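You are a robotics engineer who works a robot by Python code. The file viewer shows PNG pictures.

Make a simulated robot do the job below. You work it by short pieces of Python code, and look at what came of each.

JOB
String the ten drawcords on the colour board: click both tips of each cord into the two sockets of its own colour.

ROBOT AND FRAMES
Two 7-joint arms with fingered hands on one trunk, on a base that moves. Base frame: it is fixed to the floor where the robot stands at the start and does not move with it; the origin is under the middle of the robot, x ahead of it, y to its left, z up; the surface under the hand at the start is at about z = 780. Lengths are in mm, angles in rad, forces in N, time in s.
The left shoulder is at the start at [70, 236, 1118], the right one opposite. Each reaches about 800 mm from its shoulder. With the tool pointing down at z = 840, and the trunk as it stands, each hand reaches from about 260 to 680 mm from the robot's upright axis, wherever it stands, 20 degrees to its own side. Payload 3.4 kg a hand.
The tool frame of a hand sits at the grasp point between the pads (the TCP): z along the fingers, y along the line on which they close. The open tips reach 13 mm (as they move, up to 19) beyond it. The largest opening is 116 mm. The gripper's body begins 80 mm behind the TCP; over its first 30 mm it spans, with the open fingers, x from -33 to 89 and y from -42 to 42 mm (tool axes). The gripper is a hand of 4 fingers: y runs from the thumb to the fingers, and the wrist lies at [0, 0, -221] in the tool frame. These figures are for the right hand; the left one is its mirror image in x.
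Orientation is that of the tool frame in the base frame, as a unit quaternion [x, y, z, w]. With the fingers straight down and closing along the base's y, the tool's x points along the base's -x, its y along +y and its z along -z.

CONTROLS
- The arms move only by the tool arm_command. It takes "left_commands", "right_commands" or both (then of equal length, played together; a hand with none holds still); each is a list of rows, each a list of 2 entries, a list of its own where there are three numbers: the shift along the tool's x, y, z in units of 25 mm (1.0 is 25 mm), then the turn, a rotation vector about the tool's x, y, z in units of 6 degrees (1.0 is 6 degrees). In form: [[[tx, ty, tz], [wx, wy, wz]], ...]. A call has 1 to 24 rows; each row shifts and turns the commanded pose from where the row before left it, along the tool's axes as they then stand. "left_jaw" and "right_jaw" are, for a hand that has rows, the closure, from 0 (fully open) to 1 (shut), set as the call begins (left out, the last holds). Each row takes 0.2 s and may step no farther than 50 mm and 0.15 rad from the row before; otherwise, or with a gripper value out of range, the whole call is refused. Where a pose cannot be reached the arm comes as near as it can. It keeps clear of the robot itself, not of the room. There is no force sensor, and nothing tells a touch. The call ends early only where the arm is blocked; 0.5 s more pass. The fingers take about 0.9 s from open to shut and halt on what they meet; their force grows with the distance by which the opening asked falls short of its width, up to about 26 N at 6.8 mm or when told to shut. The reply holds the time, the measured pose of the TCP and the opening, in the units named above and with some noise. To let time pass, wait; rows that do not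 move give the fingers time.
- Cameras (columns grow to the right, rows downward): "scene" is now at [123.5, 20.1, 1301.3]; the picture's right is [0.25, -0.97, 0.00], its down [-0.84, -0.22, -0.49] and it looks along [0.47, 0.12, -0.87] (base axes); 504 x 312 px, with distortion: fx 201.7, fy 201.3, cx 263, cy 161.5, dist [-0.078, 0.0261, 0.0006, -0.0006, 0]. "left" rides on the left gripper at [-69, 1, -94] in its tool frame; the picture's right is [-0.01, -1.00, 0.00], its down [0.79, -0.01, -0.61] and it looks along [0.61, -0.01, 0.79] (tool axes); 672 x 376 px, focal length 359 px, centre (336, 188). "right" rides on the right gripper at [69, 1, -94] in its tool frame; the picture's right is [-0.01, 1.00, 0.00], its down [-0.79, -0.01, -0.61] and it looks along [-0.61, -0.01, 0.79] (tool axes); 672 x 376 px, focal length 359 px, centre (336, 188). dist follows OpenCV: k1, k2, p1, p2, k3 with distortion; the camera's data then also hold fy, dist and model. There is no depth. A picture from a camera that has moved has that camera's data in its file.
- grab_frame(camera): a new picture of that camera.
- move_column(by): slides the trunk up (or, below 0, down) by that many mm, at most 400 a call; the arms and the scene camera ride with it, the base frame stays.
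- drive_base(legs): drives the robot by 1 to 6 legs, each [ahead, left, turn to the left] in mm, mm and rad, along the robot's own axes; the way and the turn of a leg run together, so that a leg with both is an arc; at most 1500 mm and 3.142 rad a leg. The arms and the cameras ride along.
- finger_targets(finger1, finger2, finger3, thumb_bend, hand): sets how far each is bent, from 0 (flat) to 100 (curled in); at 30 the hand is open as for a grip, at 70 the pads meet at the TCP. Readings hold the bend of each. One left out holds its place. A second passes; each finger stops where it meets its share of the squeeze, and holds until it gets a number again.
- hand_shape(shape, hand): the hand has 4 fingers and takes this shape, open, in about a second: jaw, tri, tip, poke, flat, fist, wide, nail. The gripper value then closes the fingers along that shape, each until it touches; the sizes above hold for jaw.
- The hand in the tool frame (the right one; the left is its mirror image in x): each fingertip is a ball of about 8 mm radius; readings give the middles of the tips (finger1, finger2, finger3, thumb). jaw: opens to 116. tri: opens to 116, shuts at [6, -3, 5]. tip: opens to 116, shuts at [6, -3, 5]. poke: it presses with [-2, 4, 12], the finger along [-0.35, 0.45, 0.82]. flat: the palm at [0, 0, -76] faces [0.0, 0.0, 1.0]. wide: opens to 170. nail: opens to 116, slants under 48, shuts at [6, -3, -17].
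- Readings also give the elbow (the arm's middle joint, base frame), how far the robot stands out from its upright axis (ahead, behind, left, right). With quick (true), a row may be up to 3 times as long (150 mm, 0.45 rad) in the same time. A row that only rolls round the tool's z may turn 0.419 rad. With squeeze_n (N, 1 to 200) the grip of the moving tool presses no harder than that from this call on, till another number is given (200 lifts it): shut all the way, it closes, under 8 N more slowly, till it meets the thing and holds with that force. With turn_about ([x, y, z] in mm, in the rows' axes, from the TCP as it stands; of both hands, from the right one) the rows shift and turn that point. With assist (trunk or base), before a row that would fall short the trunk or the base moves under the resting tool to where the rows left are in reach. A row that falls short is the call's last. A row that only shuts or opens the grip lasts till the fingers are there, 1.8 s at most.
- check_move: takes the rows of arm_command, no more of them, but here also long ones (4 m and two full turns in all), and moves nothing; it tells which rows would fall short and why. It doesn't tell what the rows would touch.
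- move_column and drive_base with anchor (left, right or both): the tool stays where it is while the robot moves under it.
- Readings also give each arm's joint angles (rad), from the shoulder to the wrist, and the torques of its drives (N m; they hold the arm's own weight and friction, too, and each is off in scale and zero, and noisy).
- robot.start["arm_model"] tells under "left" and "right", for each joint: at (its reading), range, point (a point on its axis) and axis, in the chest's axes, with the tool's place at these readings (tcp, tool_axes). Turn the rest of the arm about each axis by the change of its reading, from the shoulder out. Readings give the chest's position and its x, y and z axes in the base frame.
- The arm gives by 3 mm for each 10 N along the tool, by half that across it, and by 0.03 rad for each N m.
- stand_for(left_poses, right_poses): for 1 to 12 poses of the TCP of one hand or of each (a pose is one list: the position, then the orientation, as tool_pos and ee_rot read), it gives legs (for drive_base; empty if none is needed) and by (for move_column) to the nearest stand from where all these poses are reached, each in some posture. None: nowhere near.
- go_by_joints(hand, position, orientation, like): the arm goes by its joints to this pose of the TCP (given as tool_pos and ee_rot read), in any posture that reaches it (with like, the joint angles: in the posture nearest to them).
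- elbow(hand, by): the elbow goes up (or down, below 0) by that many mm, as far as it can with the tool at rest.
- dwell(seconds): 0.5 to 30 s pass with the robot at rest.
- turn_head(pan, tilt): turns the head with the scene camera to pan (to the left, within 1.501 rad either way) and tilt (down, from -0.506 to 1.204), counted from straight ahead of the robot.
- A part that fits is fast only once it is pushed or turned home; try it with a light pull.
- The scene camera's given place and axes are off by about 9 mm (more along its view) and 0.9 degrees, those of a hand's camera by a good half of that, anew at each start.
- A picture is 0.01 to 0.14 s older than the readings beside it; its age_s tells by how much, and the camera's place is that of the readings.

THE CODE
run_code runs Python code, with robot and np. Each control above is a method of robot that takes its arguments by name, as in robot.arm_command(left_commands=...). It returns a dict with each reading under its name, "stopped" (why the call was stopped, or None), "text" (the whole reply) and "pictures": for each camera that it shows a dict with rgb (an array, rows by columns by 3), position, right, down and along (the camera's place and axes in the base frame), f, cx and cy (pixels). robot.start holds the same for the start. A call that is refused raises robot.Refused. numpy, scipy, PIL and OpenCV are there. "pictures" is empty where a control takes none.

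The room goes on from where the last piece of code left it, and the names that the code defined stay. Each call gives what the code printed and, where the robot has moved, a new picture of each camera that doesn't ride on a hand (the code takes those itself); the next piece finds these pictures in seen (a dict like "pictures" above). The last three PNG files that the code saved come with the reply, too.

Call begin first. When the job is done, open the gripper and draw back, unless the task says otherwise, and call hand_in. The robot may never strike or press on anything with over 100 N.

Request:
begin()

```text
The code runs in /workdir/runs/start0.
clock: 0.0
left_tool_pos: [419.8, 380.1, 1074.2]
left_ee_rot: [0.001, 1.0, 0.0, 0.0]
left_gripper_width: 116.0
left_shape: jaw
left_bend: [30.0, 30.0, 30.0, 30.0]
left_fingertips: [[-18.5, 66.2, 5.2], [18.9, 66.6, 4.9], [18.6, -66.5, 4.6], [-19.5, -66.0, 5.0]]
left_joint angles: [-0.11, 2.267, 0.223, 1.751, -0.88, 1.517, -1.29]
left_joint torques: [5.08, 8.17, 7.17, -3.88, 0.08, 0.04, -0.06]
left_elbow: [116.2, 443.8, 1292.8]
right_tool_pos: [551.9, -14.2, 1116.2]
right_ee_rot: [0.0, 1.0, 0.0, -0.002]
right_gripper_width: 115.9
right_shape: jaw
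right_bend: [30.0, 30.0, 30.0, 30.0]
right_fingertips: [[19.0, 65.6, 5.0], [-18.8, 66.4, 5.8], [-19.6, -66.5, 4.8], [19.2, -65.5, 5.0]]
right_joint angles: [2.087, -0.11, -1.838, 0.565, -1.025, 1.836, 2.25]
right_joint torques: [14.41, 3.21, 2.77, -2.7, -0.05, 0.06, -0.05]
right_elbow: [305.6, -179.5, 1244.5]
trunk travel left (down, up): [-625.0, 315.0]
robot x, y, heading: [4.1, -2.0, 0.001]
stands out: [601.0, 263.0, 517.0, 293.0]
chest position: [2.7, 1.7, 1118.8]
chest axes: [[1.0, 0.0, -0.0027], [0.0, 1.0, -0.0015], [0.0027, 0.0015, 1.0]]
head pan, tilt: [0.255, 1.056]
at 0 s; pictures: scene
```

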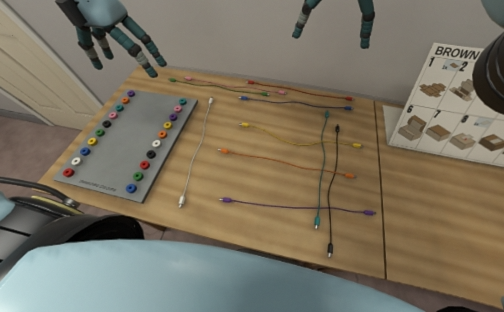

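```python
import numpy as np, cv2
from PIL import Image
print(robot.start.keys())
print(robot.start['arm_model'])
p=robot.start['pictures']['scene']
print({k:v for k,v in p.items() if k!='rgb'})
Image.fromarray(p['rgb']).resize((1512,936),Image.LANCZOS).save('s.png')
r=robot.grab_frame(camera='left'); print(r['text'])
Image.fromarray(r['pictures']['left']['rgb']).save('l.png')
print({k:v for k,v in r['pictures']['left'].items() if k!='rgb'})
r=robot.grab_frame(camera='right')
Image.fromarray(r['pictures']['right']['rgb']).save('r.png')
print({k:v for k,v in r['pictures']['right'].items() if k!='rgb'})
```

```text
dict_keys(['stopped', 'text', 'clock', 'left_tool_pos', 'left_ee_rot', 'left_gripper_width', 'left_shape', 'left_bend', 'left_fingertips', 'left_joint angles', 'left_joint torques', 'left_elbow', 'right_tool_pos', 'right_ee_rot', 'right_gripper_width', 'right_shape', 'right_bend', 'right_fingertips', 'right_joint angles', 'right_joint torques', 'right_elbow', 'trunk travel left (down, up)', 'robot x, y, heading', 'stands out', 'chest position', 'chest axes', 'head pan, tilt', 'pictures', 'arm_model'])
{'left': {'at': [-0.11048, 2.26648, 0.22393, 1.75057, -0.87912, 1.51599, -1.28927], 'range': [[-1.15192, 2.96706], [-0.40143, 2.56563], [-2.56563, 2.56563], [0.03491, 2.51327], [-2.86234, 2.86234], [-2.00713, 2.00713], [-3.00197, 3.00197]], 'point': [[67.0, 167.6, 0.5], [67.0, 234.5, 0.6], [72.6, 297.4, 53.0], [114.2, 440.1, 177.0], [214.4, 434.0, 190.4], [412.4, 376.8, 179.9], [412.6, 376.9, 124.9]], 'axis': [[0.0, -1.0, -0.0015], [0.9942, 0.0002, -0.1076], [-0.069, -0.7666, -0.6384], [0.1402, 0.6261, -0.767], [-0.9595, 0.2772, 0.0509], [0.2777, 0.9607, 0.0033], [-0.0046, -0.0021, 1.0]], 'slides': [False, False, False, False, False, False, False], 'tcp': [413.4,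 377.3, -41.5], 'tool_axes': [[-1.0, 0.0, -0.0046], [0.0, 1.0, 0.0021], [0.0046, 0.0021, -1.0]]}, 'right': {'at': [2.08794, -0.1103, -1.83853, 0.56549, -1.02451, 1.83591, 2.2506], 'range': [[-1.15192, 2.96706], [-0.40143, 2.56563], [-2.56563, 2.56563], [0.03491, 2.51327], [-2.86234, 2.86234], [-2.00713, 2.00713], [-3.00197, 3.00197]], 'point': [[67.0, -170.8, 0.0], [67.0, -237.7, -0.1], [137.8, -228.7, 40.4], [304.1, -180.3, 126.9], [389.1, -143.0, 167.2], [543.8, -17.9, 222.2], [544.0, -17.8, 167.2]], 'axis': [[0.0, -1.0, -0.0015], [0.4967, 0.0013, -0.8679], [0.8627, 0.1093, 0.4938], [-0.5043, 0.2618, 0.8229], [0.7494, 0.6061, 0.2664], [-0.6286, 0.7777, -0.0013], [0.0043, 0.0018, -1.0]], 'slides': [False, False, False, False, False, False, False], 'tcp': [544.8, -17.5, 0.8], 'tool_axes': [[-1.0, 0.0, -0.0043], [0.0, 1.0, 0.0018], [0.0043, 0.0018, -1.0]]}}
{'position': array([ 123.5,   20.1, 1301.3]), 'right': array([ 2.526e-01, -9.676e-01,  7.000e-04]), 'down': array([-0.8435, -0.2206, -0.4898]), 'along': array([ 0.4741,  0.1231, -0.8718]), 'f': 201.7, 'cx': 263.0, 'cy': 161.5, 'fy': 201.3, 'dist': array([-0.078 ,  0.0261,  0.0006, -0.0006,  0.    ]), 'model': 'radial', 'age_s': 0.036}
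taken
{'position': array([ 488.6,  381.2, 1166. ]), 'right': array([ 9.8e-03, -1.0e+00,  1.0e-04]), 'down': array([-0.7939, -0.0077,  0.608 ]), 'along': array([-0.608 , -0.0061, -0.7939]), 'f': 359.4, 'cx': 336.0, 'cy': 188.0, 'age_s': 0.033}
{'position': array([ 481.3,  -14.5, 1210.5]), 'right': array([ 0.0097,  1.    , -0.0016]), 'down': array([ 0.7954, -0.0067,  0.606 ]), 'along': array([ 0.606 , -0.0072, -0.7954]), 'f': 359.4, 'cx': 336.0, 'cy': 188.0, 'age_s': 0.024}
at 0 s; pictures: s.png, l.png, r.png
```

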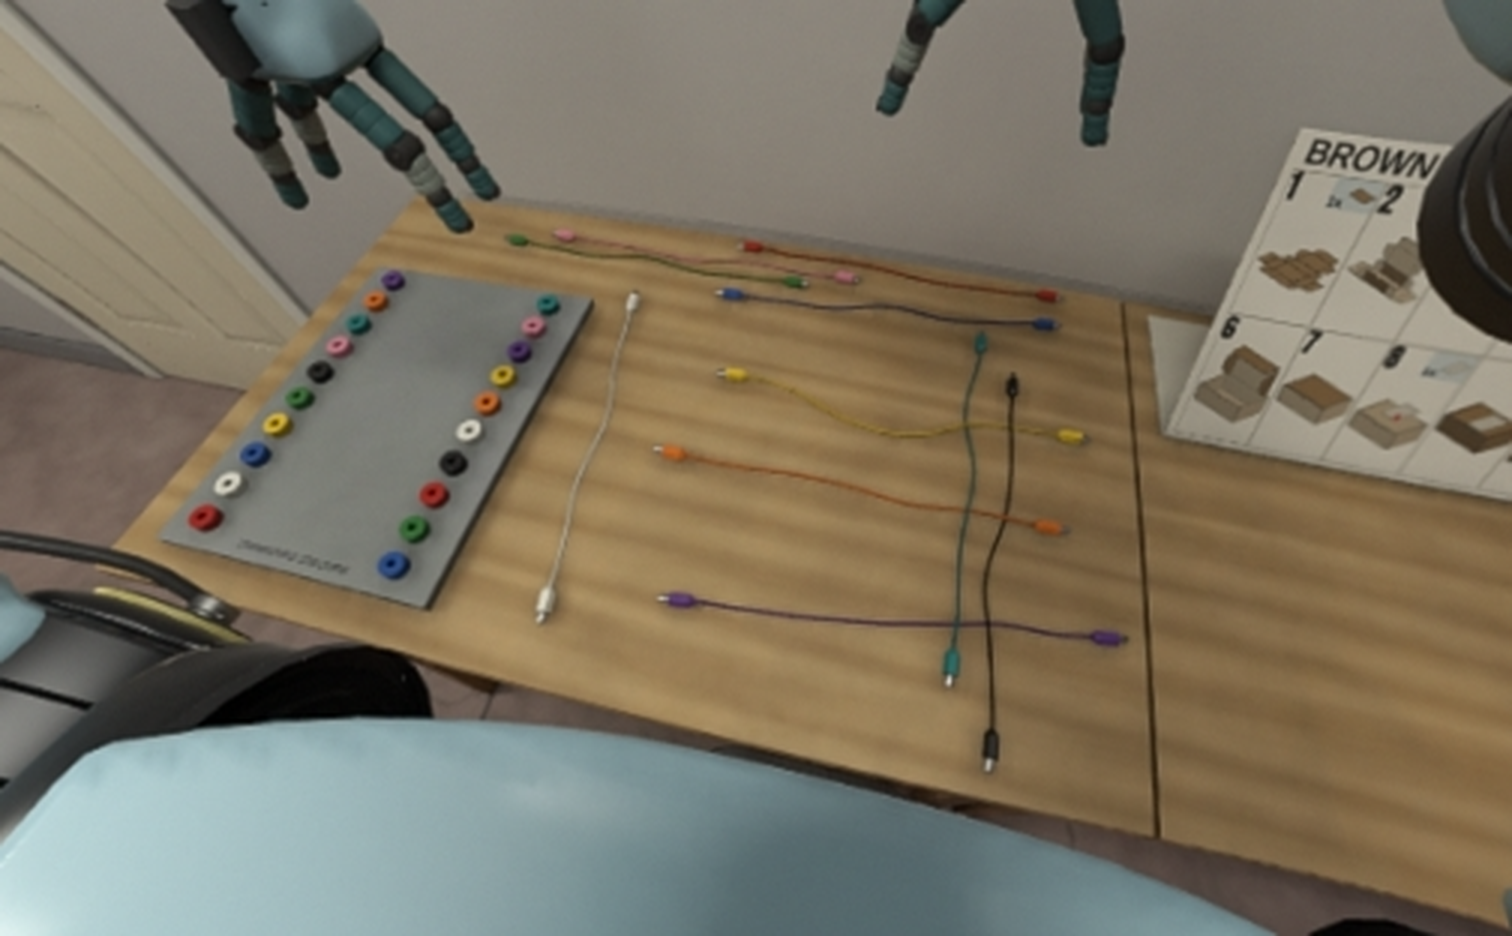

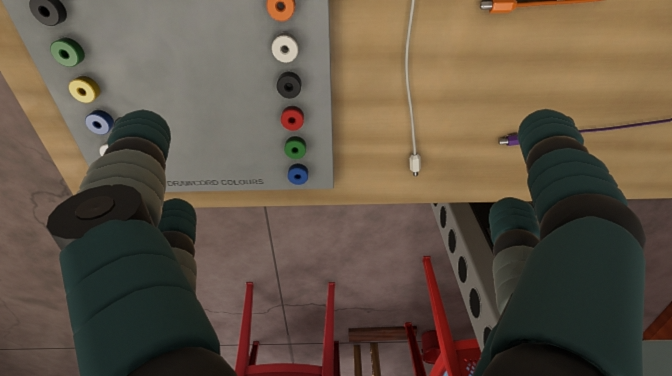

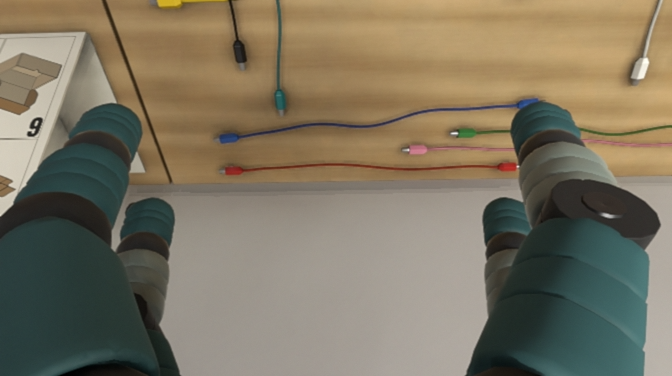

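```python
import time
from scipy.spatial.transform import Rotation as Rot
np.set_printoptions(precision=1,suppress=True,linewidth=160)
S={'r':robot.start}
def upd(r):
    if 'left_tool_pos' in r: S['r']=r
    if r.get('stopped'): print('STOPPED:',r['stopped'])
    return r
def pose(h):
    r=S['r']; return np.array(r[h+'_tool_pos'],float), Rot.from_quat(r[h+'_ee_rot']).as_matrix()
def camK(p):
    return np.array([[p['f'],0,p['cx']],[0,p.get('fy',p['f']),p['cy']],[0,0,1.]])
def camR(p):
    return np.array([p['right'],p['down'],p['along']],float).T
def ray(p,uv):
    uv=np.array(uv,float)
    if 'dist' in p:
        n=cv2.undistortPoints(uv.reshape(1,1,2),camK(p),np.array(p['dist'],float)).ravel()
    else: n=np.array([(uv[0]-p['cx'])/p['f'],(uv[1]-p['cy'])/p['f']])
    d=camR(p)@np.array([n[0],n[1],1.]); return np.array(p['position'],float), d/np.linalg.norm(d)
def bp(p,uv,z):
    o,d=ray(p,uv); return o+d*(z-o[2])/d[2]
def proj(p,X):
    X=np.atleast_2d(np.array(X,float)); c=(X-np.array(p['position']))@camR(p)
    if 'dist' in p:
        uv,_=cv2.projectPoints(c.reshape(-1,1,3),np.zeros(3),np.zeros(3),camK(p),np.array(p['dist'],float)); return uv.reshape(-1,2)
    return np.c_[c[:,0]/c[:,2]*p['f']+p['cx'],c[:,1]/c[:,2]*p['f']+p['cy']]
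def save(p,name,s=2,box=None):
    im=Image.fromarray(p['rgb'] if isinstance(p,dict) else p)
    if box: im=im.crop(box)
    im.resize((int(im.width*s),int(im.height*s)),Image.LANCZOS).save(name)
p=robot.start['pictures']['scene']
pts={'board_bl':(162,538),'board_br':(428,607),'board_fr':(592,298),'board_fl':(385,268),
'Lred':(205,517),'Lpurple':(393,280),'Rblue':(393,565),'Rteal':(547,304),
'white1':(545,602),'white2':(633,301),'purple1':(680,600),'purple2':(1105,638),'orange1':(673,452),'orange2':(1048,527),
'yellow1':(735,374),'yellow2':(1070,436),'blue1':(731,293),'blue2':(1044,324),'red1':(752,246),'red2':(1047,295),
'pink1':(565,235),'pink2':(845,277),'green1':(517,240),'green2':(795,282),'teal1':(951,663),'teal2':(980,343),'black1':(990,745),'black2':(1012,385),
'tab_fl':(415,200),'tab_nl':(100,570),'seam_n':(1157,835),'seam_f':(1123,302),'sign_n':(1163,432),'sign_f':(1148,316)}
for k,v in pts.items(): print(k,bp(p,np.array(v)/3,785))
r=robot.grab_frame(camera='left'); print(r.keys())
```

```text
board_bl [190.4 673.9 785. ]
board_br [199.6 375.3 785. ]
board_fr [594.4 388.1 785. ]
board_fl [582.9 676.4 785. ]
Lred [221.  648.1 785. ]
Lpurple [565.6 652.5 785. ]
Rblue [226.8 429.8 785. ]
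Rteal [572.2 437.4 785. ]
white1 [232.5 273.4 785. ]
white2 [601.5 337.5 785. ]
purple1 [265.8 156.8 785. ]
purple2 [ 324.9 -213.9  785. ]
orange1 [411.2 216.1 785. ]
orange2 [ 421.8 -158.2  785. ]
yellow1 [523.9 185.3 785. ]
yellow2 [ 535.  -176.3  785. ]
blue1 [643.  227.4 785. ]
blue2 [ 690.6 -142.8  785. ]
red1 [731.5 227.2 785. ]
red2 [ 741.4 -144.6  785. ]
pink1 [694.3 472.5 785. ]
pink2 [705.2 100.4 785. ]
green1 [670.8 530.9 785. ]
green2 [680.8 157.6 785. ]
teal1 [270.7 -83.9 785. ]
teal2 [639.6 -71.4 785. ]
black1 [ 212.9 -123.7  785. ]
black2 [ 587.2 -111.6  785. ]
tab_fl [716.6 717.9 785. ]
tab_nl [147.3 706.5 785. ]
seam_n [ 177.8 -257.   785. ]
seam_f [ 756.  -237.5  785. ]
sign_n [ 566.9 -275.1  785. ]
sign_f [ 740.2 -267.1  785. ]
dict_keys(['stopped', 'text', 'taken', 'pictures'])
at 0 s; pictures: none, as the robot has not moved
```

```python
CMD={h:pose(h) for h in ('left','right')}
def plan_rows(p0,R0,p1,R1,step=30.,rstep=0.12):
    rv=Rot.from_matrix(R0.T@R1).as_rotvec()
    n=int(max(1,np.ceil(np.linalg.norm(p1-p0)/step),np.ceil(np.linalg.norm(rv)/rstep)))
    rows=[];R=R0.copy();dR=Rot.from_rotvec(rv/n).as_matrix()
    for i in range(n):
        t=R.T@((p1-p0)/n)
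        rows.append([list(map(float,t/25)),list(map(float,rv/n/np.radians(6)))]); R=R@dR
    return rows
def grab(h):
    return robot.grab_frame(camera=h)['pictures'][h]
for sh in ['tip','nail','tri']:
    r=upd(robot.hand_shape(shape=sh,hand='left'))
    print(sh,'open',r['left_fingertips'],r['left_bend'],r['left_gripper_width'])
    a=grab('left')['rgb']; sa=grab('scene')['rgb']
    r=upd(robot.arm_command(left_commands=[[[0,0,0],[0,0,0]]],left_jaw=0.88))
    print(sh,'near shut',r['left_fingertips'],r['left_bend'],r['left_gripper_width'])
    b=grab('left')['rgb']; sb=grab('scene')['rgb']
    top=np.hstack([a,b]); bot=np.hstack([cv2.resize(x[:141,:252],(672,376),interpolation=cv2.INTER_CUBIC) for x in (sa,sb)])
    Image.fromarray(np.vstack([top,bot])).save(sh+'.png')
print(r['text'])
```

```text
tip open [[-18.5, 66.2, 5.2], [18.9, 66.6, 4.9], [18.6, -66.5, 4.6], [-19.5, -66.0, 5.0]] [30.0, 30.0, 30.0, 30.0] 116.0
tip near shut [[-19.8, 14.6, 5.0], [19.2, 15.0, 4.5], [19.1, -15.5, 4.1], [-18.9, -15.4, 5.2]] [65.0, 66.0, 66.0, 66.0] 14.3
nail open [[-18.7, 64.3, 5.9], [19.2, 64.7, 6.7], [18.8, -63.7, 5.9], [-19.7, -65.5, 4.6]] [31.0, 31.0, 31.0, 30.0] 116.0
nail near shut [[-19.4, 13.2, -19.2], [18.8, 13.6, -18.6], [19.1, -12.9, -19.1], [-18.6, -12.7, -18.6]] [73.0, 72.0, 72.0, 48.0] 13.4
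tri open [[-18.9, 63.0, 5.1], [19.3, 64.0, 4.9], [19.7, -63.9, 5.0], [-19.3, -65.3, 5.3]] [32.0, 32.0, 32.0, 30.0] 113.9
tri near shut [[-19.2, 12.5, 3.5], [18.5, 12.6, 3.6], [19.0, -12.9, 3.5], [-19.1, -13.9, 3.9]] [66.0, 67.0, 67.0, 65.0] 13.4
clock: 10.3
left_tool_pos: [418.0, 378.4, 1073.5]
left_ee_rot: [0.001, 1.0, -0.001, -0.001]
left_gripper_width: 13.4
left_shape: tri
left_bend: [66.0, 67.0, 67.0, 65.0]
left_fingertips: [[-19.2, 12.5, 3.5], [18.5, 12.6, 3.6], [19.0, -12.9, 3.5], [-19.1, -13.9, 3.9]]
left_joint angles: [-0.106, 2.265, 0.223, 1.756, -0.878, 1.518, -1.286]
left_joint torques: [5.17, 8.11, 7.0, -3.79, 0.08, 0.01, -0.03]
left_elbow: [115.8, 441.1, 1293.1]
right_tool_pos: [552.1, -14.2, 1115.9]
right_ee_rot: [0.0, 1.0, 0.0, -0.002]
right_gripper_width: 115.9
right_shape: jaw
right_bend: [30.0, 30.0, 30.0, 30.0]
right_fingertips: [[19.0, 65.6, 5.0], [-18.8, 66.4, 5.8], [-19.6, -66.5, 4.8], [19.2, -65.5, 5.0]]
right_joint angles: [2.086, -0.115, -1.84, 0.559, -1.025, 1.838, 2.246]
right_joint torques: [14.25, 2.89, 3.26, -2.8, -0.05, 0.01, -0.02]
right_elbow: [309.5, -177.5, 1245.8]
left joints allow a turn about the tool's z of: [1.745, -4.363]
trunk travel left (down, up): [-625.0, 315.0]
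robot x, y, heading: [4.1, -2.0, 0.001]
stands out: [601.0, 263.0, 517.0, 293.0]
chest position: [2.7, 1.7, 1118.8]
chest axes: [[1.0, 0.0, -0.0027], [0.0, 1.0, -0.0015], [0.0027, 0.0015, 1.0]]
head pan, tilt: [0.255, 1.056]
at 10 s; pictures: scene, tip.png, nail.png, tri.png
```

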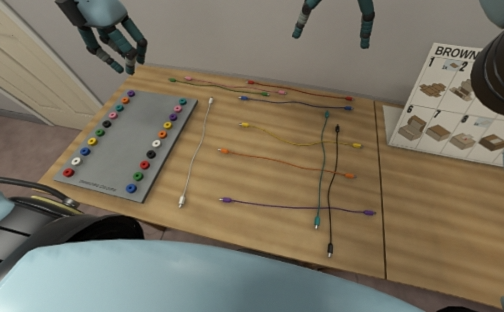

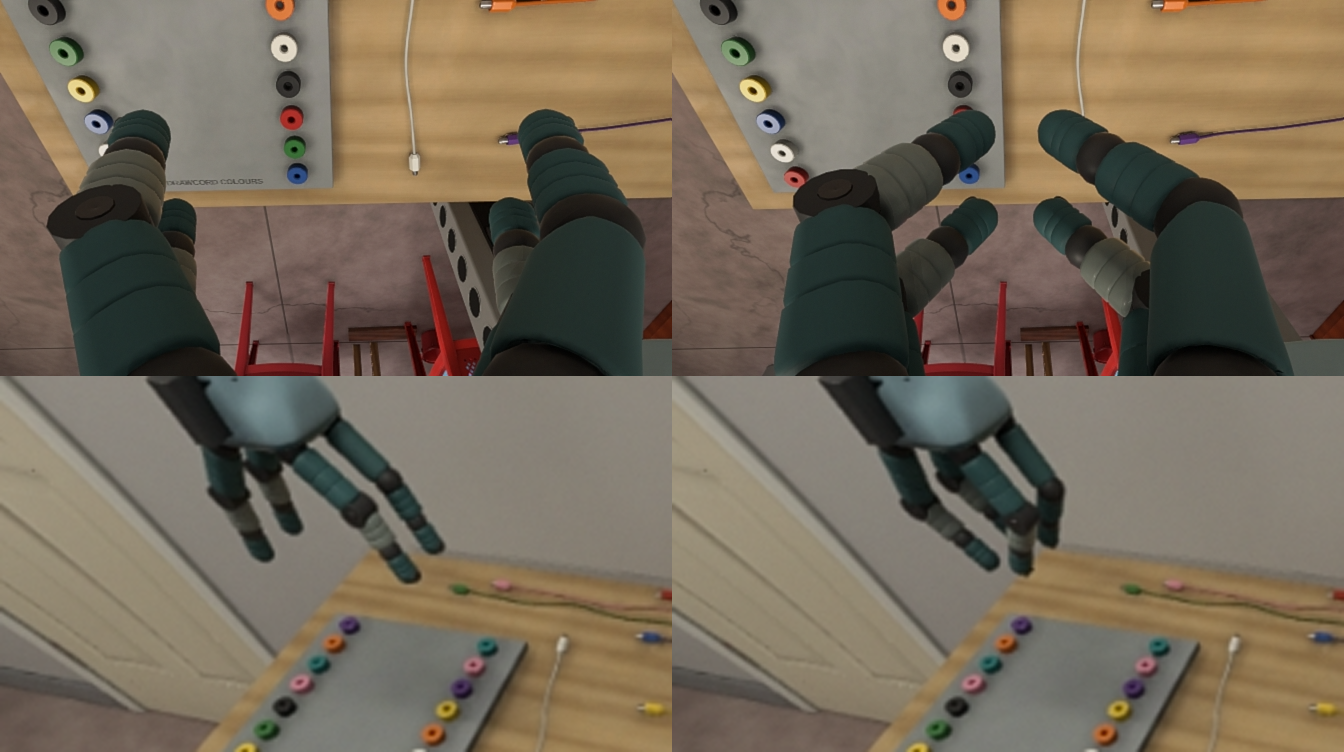

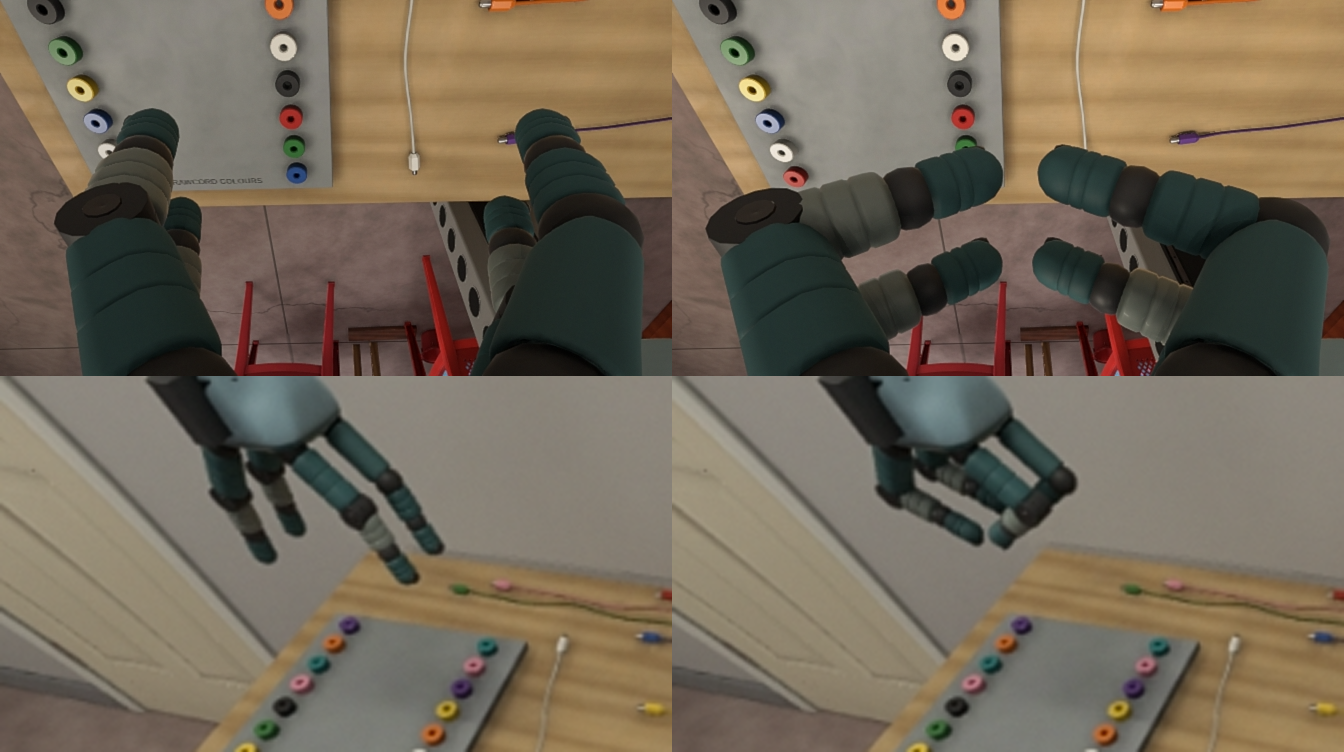

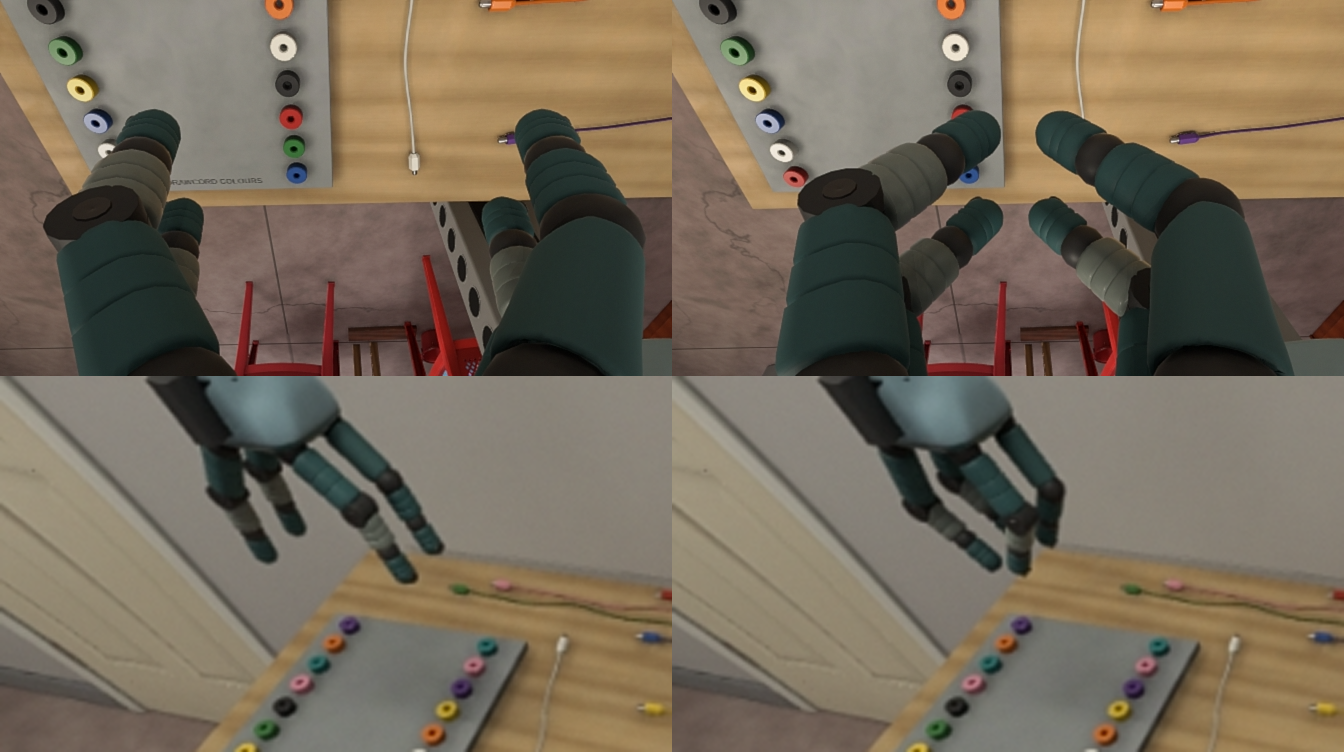

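```python
r=upd(robot.hand_shape(shape='jaw',hand='left'))
ims=[]
for b in [0,15,100,85]:
    r=upd(robot.finger_targets(finger1=58,thumb_bend=58,finger2=b,finger3=b,hand='left'))
    print(b,r['left_fingertips'],r['left_bend'],r['left_gripper_width'])
    a=grab('left')['rgb']; sa=grab('scene')['rgb']
    ims.append(np.hstack([a,cv2.resize(sa[:141,:252],(672,376),interpolation=cv2.INTER_CUBIC)]))
Image.fromarray(np.vstack(ims[:2])).save('a.png');Image.fromarray(np.vstack(ims[2:])).save('b.png')
```

```text
0 [[-19.2, 35.0, 7.8], [18.9, 91.8, -11.1], [19.4, -91.9, -11.1], [-18.8, -27.2, 4.8]] [51.0, 0.0, 1.0, 57.0] 46.9
15 [[-18.9, 27.2, 4.5], [19.4, 80.1, -2.8], [18.4, -80.0, -2.5], [-18.8, -27.2, 4.8]] [57.0, 15.0, 15.0, 57.0] 39.1
100 [[-18.9, 27.2, 4.5], [18.4, 33.1, 10.0], [18.7, -32.1, 10.0], [-18.8, -27.2, 4.8]] [57.0, 52.0, 52.0, 57.0] 39.1
85 [[-18.9, 27.2, 4.5], [19.5, 5.8, 4.1], [18.4, -6.3, 3.8], [-18.8, -27.2, 4.8]] [57.0, 71.0, 71.0, 57.0] 39.1
at 16 s; pictures: scene, a.png, b.png
```

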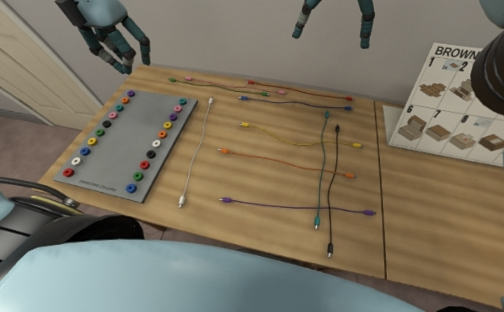

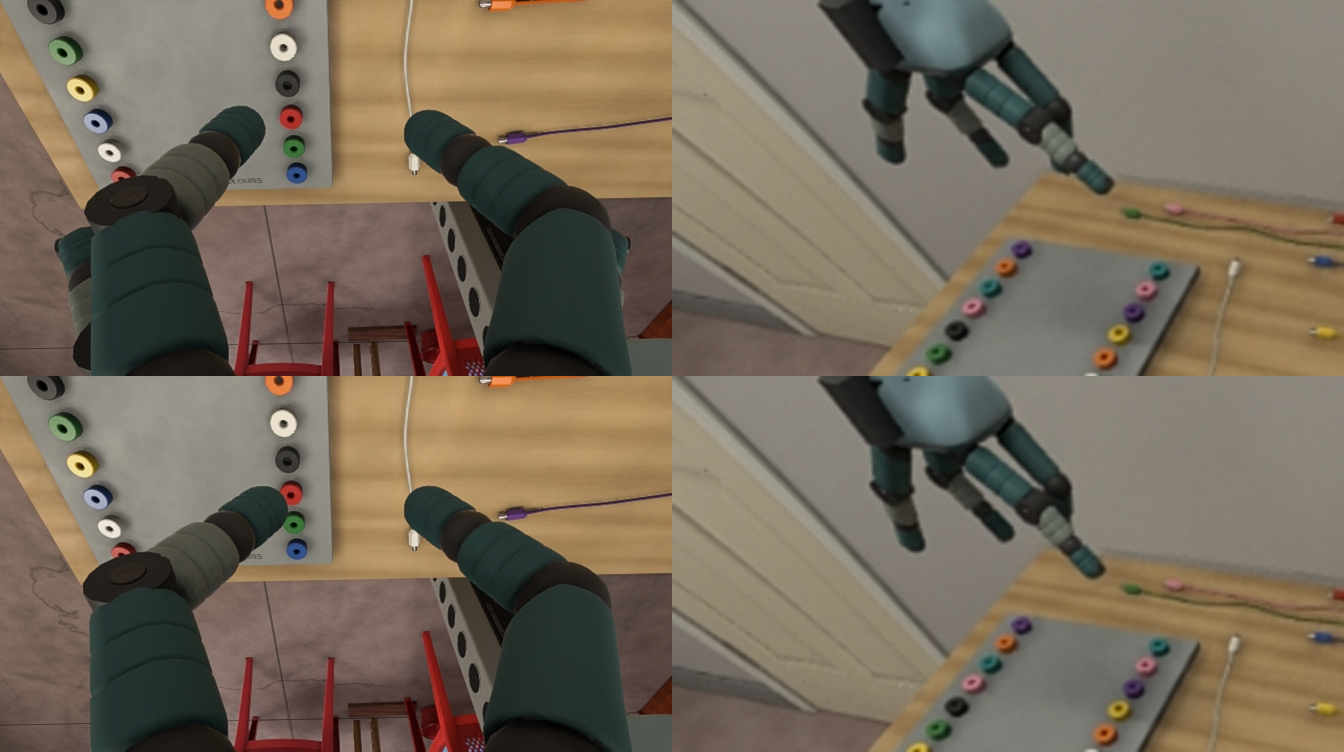

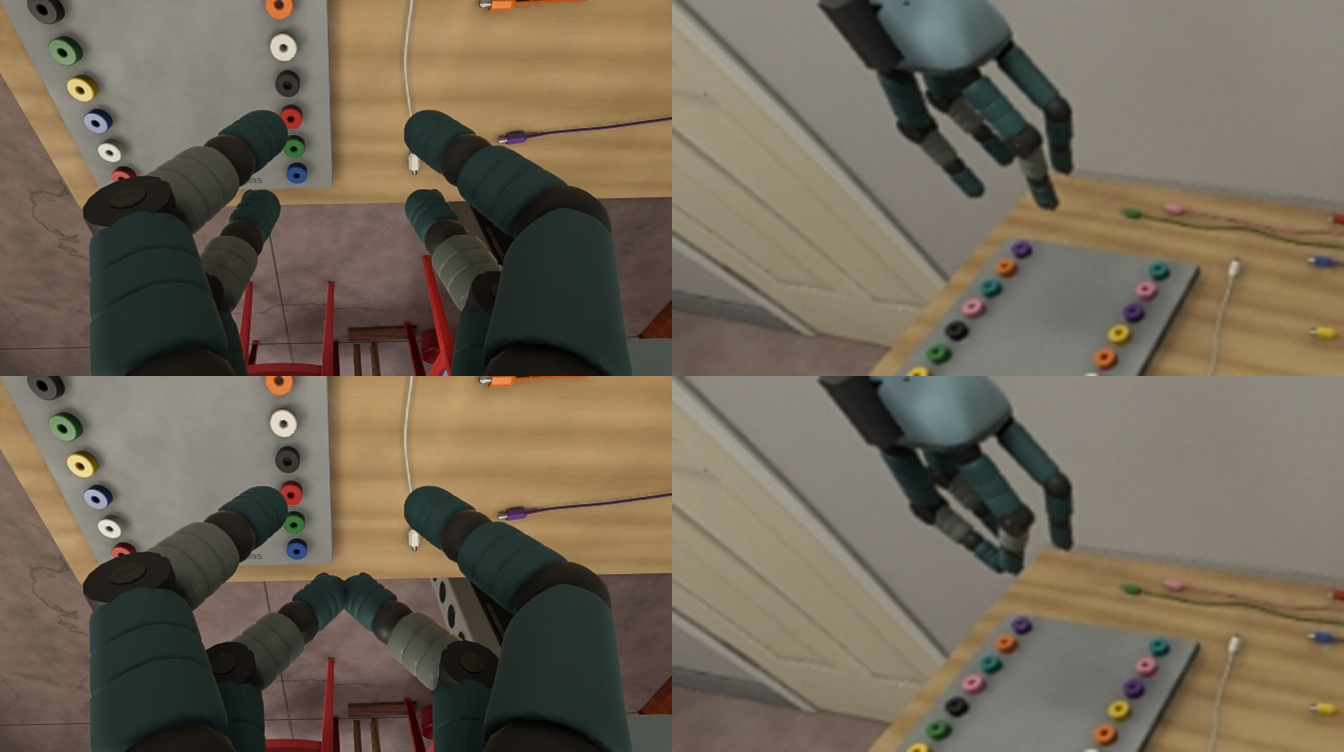

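```python
def ft(h='left',**k):
    r=upd(robot.finger_targets(hand=h,**k)); print(k,r[h+'_fingertips'],r[h+'_bend'],r[h+'_gripper_width']); return r
ims=[]
def snap():
    a=grab('left')['rgb']; sa=grab('scene')['rgb']
    ims.append(np.hstack([a,cv2.resize(sa[:141,:252],(672,376),interpolation=cv2.INTER_CUBIC)]))
ft(finger3=30,finger2=60)
ft(finger2=100); ft(finger2=100); snap()
ft(finger3=66); ft(finger3=80); snap()
r=upd(robot.hand_shape(shape='jaw',hand='left'))
r=upd(robot.hand_shape(shape='fist',hand='left')); print('fist',r['left_fingertips'],r['left_bend']); snap()
r=upd(robot.hand_shape(shape='flat',hand='left')); print('flat',r['left_fingertips'],r['left_bend']); 
r=upd(robot.hand_shape(shape='poke',hand='left')); print('poke',r['left_fingertips'],r['left_bend']); snap()
r=upd(robot.hand_shape(shape='nail',hand='left'))
r=upd(robot.arm_command(left_commands=[[[0,0,0],[0,0,0]]],left_jaw=1.0)); print('nail',r['left_fingertips'],r['left_bend']); snap()
ft(finger1=58,thumb_bend=58); snap()
Image.fromarray(np.vstack(ims[:2])).save('a.png');Image.fromarray(np.vstack(ims[2:4])).save('b.png');Image.fromarray(np.vstack(ims[4:])).save('c.png')
```

```text
{'finger3': 30, 'finger2': 60} [[-18.9, 27.2, 4.5], [19.1, 21.6, 5.3], [19.2, -52.9, 7.0], [-18.8, -27.2, 4.8]] [57.0, 60.0, 39.0, 57.0] 39.1
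{'finger2': 100} [[-18.9, 27.2, 4.5], [18.7, -19.1, -19.3], [18.8, -66.0, 5.3], [-18.8, -27.2, 4.8]] [57.0, 89.0, 30.0, 57.0] 39.1
{'finger2': 100} [[-18.9, 27.2, 4.5], [19.1, -21.3, -40.1], [18.8, -66.0, 5.3], [-18.8, -27.2, 4.8]] [57.0, 99.0, 30.0, 57.0] 39.1
{'finger3': 66} [[-18.9, 27.2, 4.5], [18.9, -21.0, -41.8], [18.5, -21.8, 8.3], [-18.8, -27.2, 4.8]] [57.0, 100.0, 59.0, 57.0] 39.1
{'finger3': 80} [[-18.9, 27.2, 4.5], [19.1, -20.0, -42.2], [19.2, 0.7, -2.1], [-18.8, -27.2, 4.8]] [57.0, 100.0, 76.0, 57.0] 39.1
fist [[-19.2, -18.8, -3.5], [18.7, 2.3, 9.4], [19.3, -7.2, 11.2], [-18.6, -25.6, 13.7]] [83.0, 71.0, 68.0, 29.0]
flat [[-19.4, 22.7, 16.1], [18.8, 11.5, 13.1], [19.2, -11.0, 12.6], [-18.0, 12.8, 5.4]] [56.0, 64.0, 63.0, 0.0]
poke [[-18.7, 10.8, -19.2], [19.1, 11.4, -15.9], [18.9, -11.2, -16.8], [-2.5, 2.3, 6.4]] [73.0, 73.0, 73.0, 17.0]
nail [[-18.4, 7.4, -16.3], [18.7, 6.6, -16.7], [18.7, -6.2, -16.9], [-19.0, -4.8, -17.5]] [75.0, 75.0, 76.0, 57.0]
{'finger1': 58, 'thumb_bend': 58} [[-18.3, 13.5, -3.4], [19.1, 6.3, -18.1], [19.1, -4.2, -18.4], [-19.6, -27.6, 5.5]] [69.0, 76.0, 77.0, 57.0] 27.3
at 34 s; pictures: scene, a.png, b.png, c.png
```

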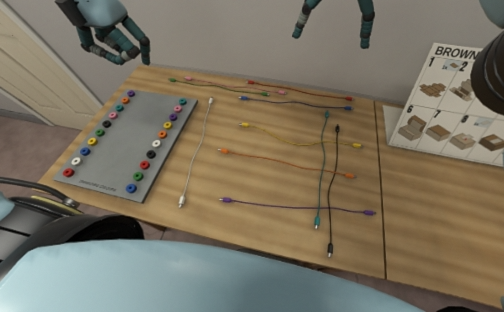

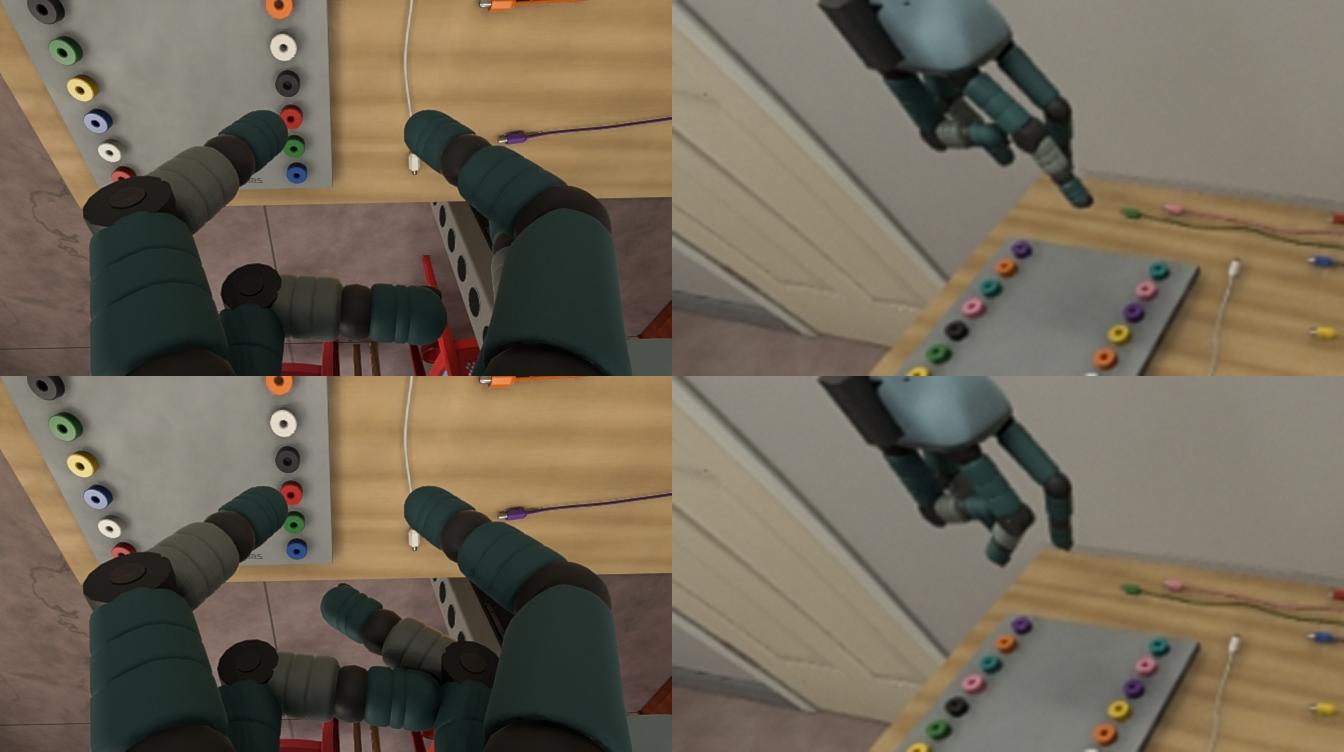

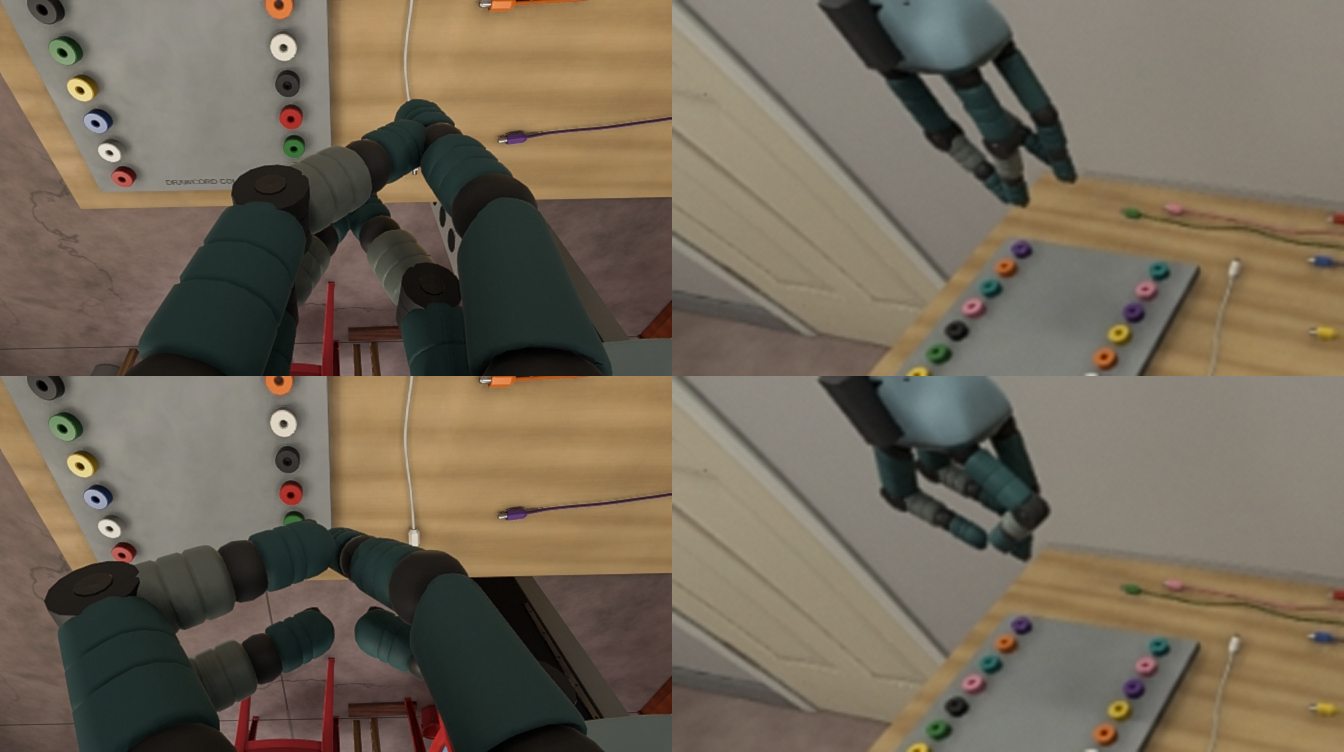

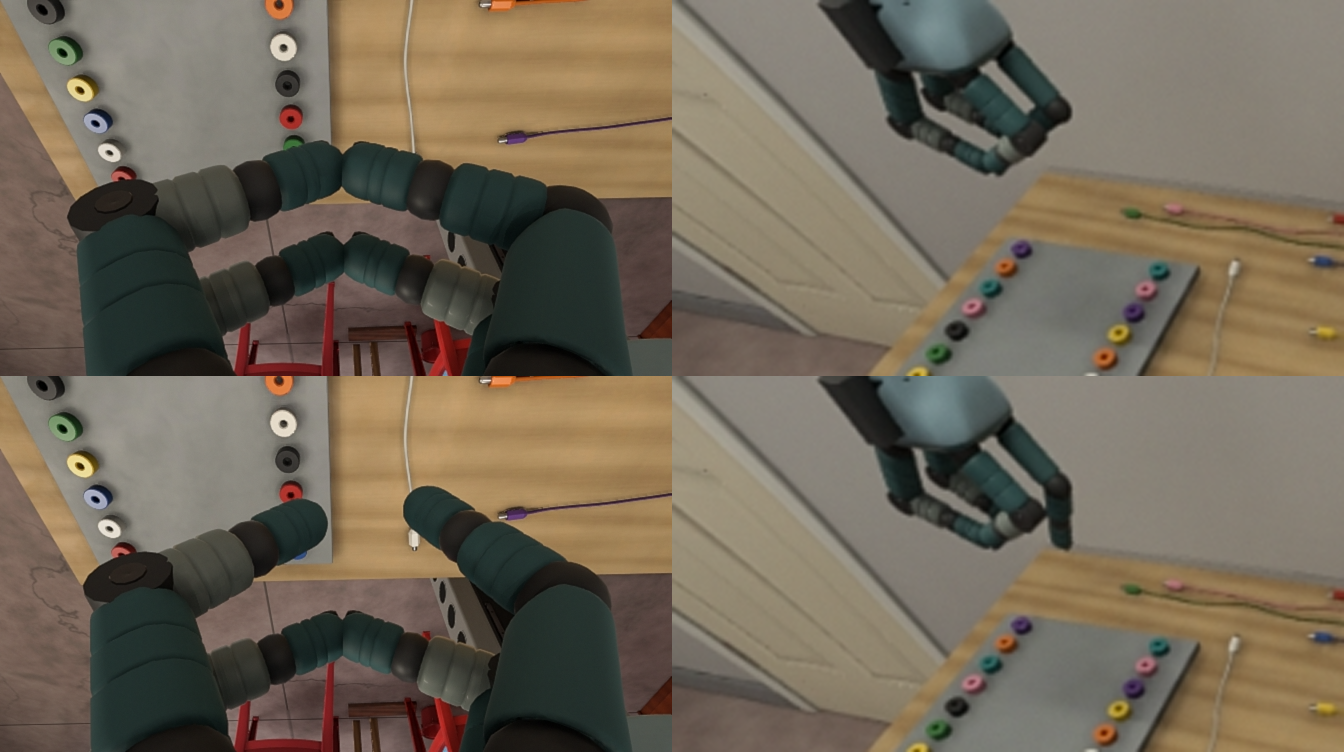

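```python
r=upd(robot.hand_shape(shape='jaw',hand='left'))
for i in range(4):
    r=upd(robot.arm_command(left_commands=[[[0,0,0],[0,0,0]]],left_jaw=0.0)); print(r['clock'],r['left_tool_pos'],r['left_ee_rot'],r['left_joint angles'],r['chest position'],r['robot x, y, heading'])
for i in range(4):
    r=upd(robot.dwell(seconds=0.5)); print(r['clock'],r['left_tool_pos'],r['left_ee_rot'],r['left_joint angles'],r['chest position'],r['robot x, y, heading'])
for i in range(3):
    p=grab('left'); print(p['position'],np.round(p['along'],4).tolist())
def toolR(zdir,camdir,h):
    # zdir: finger direction, camdir: side on which the camera lies
    z=np.array(zdir,float); z/=np.linalg.norm(z)
    c=np.array(camdir,float); c-=z*(c@z); c/=np.linalg.norm(c)
    x=c if h=='right' else -c
    return np.array([x,np.cross(z,x),z]).T
def check(h,p1,R1):
    p0,R0=pose(h)
    rows=plan_rows(p0,R0,np.array(p1,float),R1,step=60,rstep=0.2)
    return robot.check_move(**{h+'_commands':rows})
a=np.radians(37.6)
R=toolR([np.sin(a),0,-np.cos(a)],[0,0,1],'left')
c=check('left',[400,520,960],R); print(c)
```

```text
35.5 [418.0, 378.4, 1073.5] [0.001, 1.0, -0.001, -0.001] [-0.106, 2.265, 0.223, 1.754, -0.878, 1.518, -1.286] [2.7, 1.7, 1118.8] [4.1, -2.0, 0.001]
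35.8 [418.0, 378.4, 1073.5] [0.001, 1.0, -0.001, -0.001] [-0.106, 2.265, 0.223, 1.754, -0.878, 1.518, -1.286] [2.7, 1.7, 1118.8] [4.1, -2.0, 0.001]
36.1 [418.0, 378.4, 1073.5] [0.001, 1.0, -0.001, -0.001] [-0.106, 2.265, 0.223, 1.754, -0.878, 1.518, -1.286] [2.7, 1.7, 1118.8] [4.1, -2.0, 0.001]
36.4 [418.0, 378.4, 1073.5] [0.001, 1.0, -0.001, -0.001] [-0.106, 2.265, 0.223, 1.754, -0.878, 1.518, -1.286] [2.7, 1.7, 1118.8] [4.1, -2.0, 0.001]
36.9 [418.0, 378.4, 1073.5] [0.001, 1.0, -0.001, -0.001] [-0.106, 2.265, 0.223, 1.754, -0.878, 1.518, -1.286] [2.7, 1.7, 1118.8] [4.1, -2.0, 0.001]
37.4 [418.0, 378.4, 1073.5] [0.001, 1.0, -0.001, -0.001] [-0.106, 2.265, 0.223, 1.754, -0.878, 1.518, -1.286] [2.7, 1.7, 1118.8] [4.1, -2.0, 0.001]
37.9 [418.0, 378.4, 1073.5] [0.001, 1.0, -0.001, -0.001] [-0.106, 2.265, 0.223, 1.754, -0.878, 1.518, -1.286] [2.7, 1.7, 1118.8] [4.1, -2.0, 0.001]
38.5 [418.0, 378.4, 1073.5] [0.001, 1.0, -0.001, -0.001] [-0.106, 2.265, 0.223, 1.754, -0.878, 1.518, -1.286] [2.7, 1.7, 1118.8] [4.1, -2.0, 0.001]
[ 486.7  379.7 1166.9] [-0.6087, -0.0065, -0.7934]
[ 486.7  379.7 1166.9] [-0.6087, -0.0065, -0.7934]
[ 486.7  379.7 1166.9] [-0.6087, -0.0065, -0.7934]
{'stopped': None, 'text': 'every row is in reach\nleft fingertips at the last pose, as now bent (base frame): [[418.0, 587.0, 969.0], [388.0, 587.0, 946.0], [388.0, 455.0, 945.0], [418.0, 455.0, 968.0]]', 'every row is in reach': '', 'left fingertips at the last pose, as now bent (base frame)': [[418.0, 587.0, 969.0], [388.0, 587.0, 946.0], [388.0, 455.0, 945.0], [418.0, 455.0, 968.0]], 'pictures': {}}
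at 38 s; pictures: scene
```

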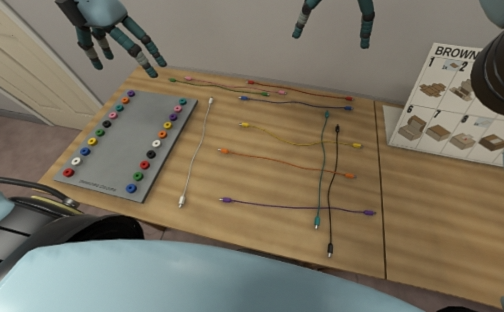

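```python
LOG=[]
CMD={h:pose(h) for h in ('left','right')}
def rerr(Ra,Rb): return Rot.from_matrix(Rb@Ra.T).as_rotvec()
def move(h,p1,R1=None,step=30.,rstep=0.12,verbose=True,chk=True,**kw):
    p0,R0=CMD[h]; p1=np.array(p1,float)
    if R1 is None: R1=R0
    rows=plan_rows(p0,R0,p1,R1,step,rstep)
    if chk and len(rows)>1:
        c=robot.check_move(**{h+'_commands':rows if len(rows)<=24 else plan_rows(p0,R0,p1,R1,max(step,np.linalg.norm(p1-p0)/20),max(rstep,0.16))})
        if 'every row is in reach' not in c['text']:
            print('CHECK:',c['text']); raise RuntimeError('unreachable')
    for i in range(0,len(rows),24):
        r=upd(robot.arm_command(**{h+'_commands':rows[i:i+24]},**kw))
        if r.get('stopped'):
            print(r['text']); CMD[h]=pose(h); raise RuntimeError('stopped')
    CMD[h]=(p1,R1)
    pm,Rm=pose(h)
    if verbose: print(h,'at',pm,'err',pm-p1,'rot(mrad)',rerr(R1,Rm)*1000)
    return r
PICS={}
def shot(h,name=None):
    p=grab(h)
    if h!='scene': p['tool']=pose(h); p['cmd']=CMD[h]; p['q']=list(S['r'][h+'_joint angles']); p['tips']=np.array(S['r'][h+'_fingertips'])
    p['hand']=h
    if name: PICS[name]=p
    return p
def camrel(p):
    t,R=p['tool']; return R.T@(p['position']-t), R.T@camR(p)
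move('left',[400,520,1000],R)
p=shot('left','b0'); save(p,'a.png',2); print(camrel(p)[0])
move('left',[480,520,1000],R)
p=shot('left','b1'); save(p,'b.png',2); print(camrel(p)[0])
```

```text
left at [ 398.4  520.  1002.2] err [-1.6  0.   2.2] rot(mrad) [ 2.5 -5.6 -1.2]
[-69.2   0.9 -93.1]
left at [ 480.2  523.2 1001.2] err [0.2 3.2 1.2] rot(mrad) [ 2.5  2.6 -1.2]
[-68.3  -0.9 -93.1]
at 41 s; pictures: scene, a.png, b.png
```

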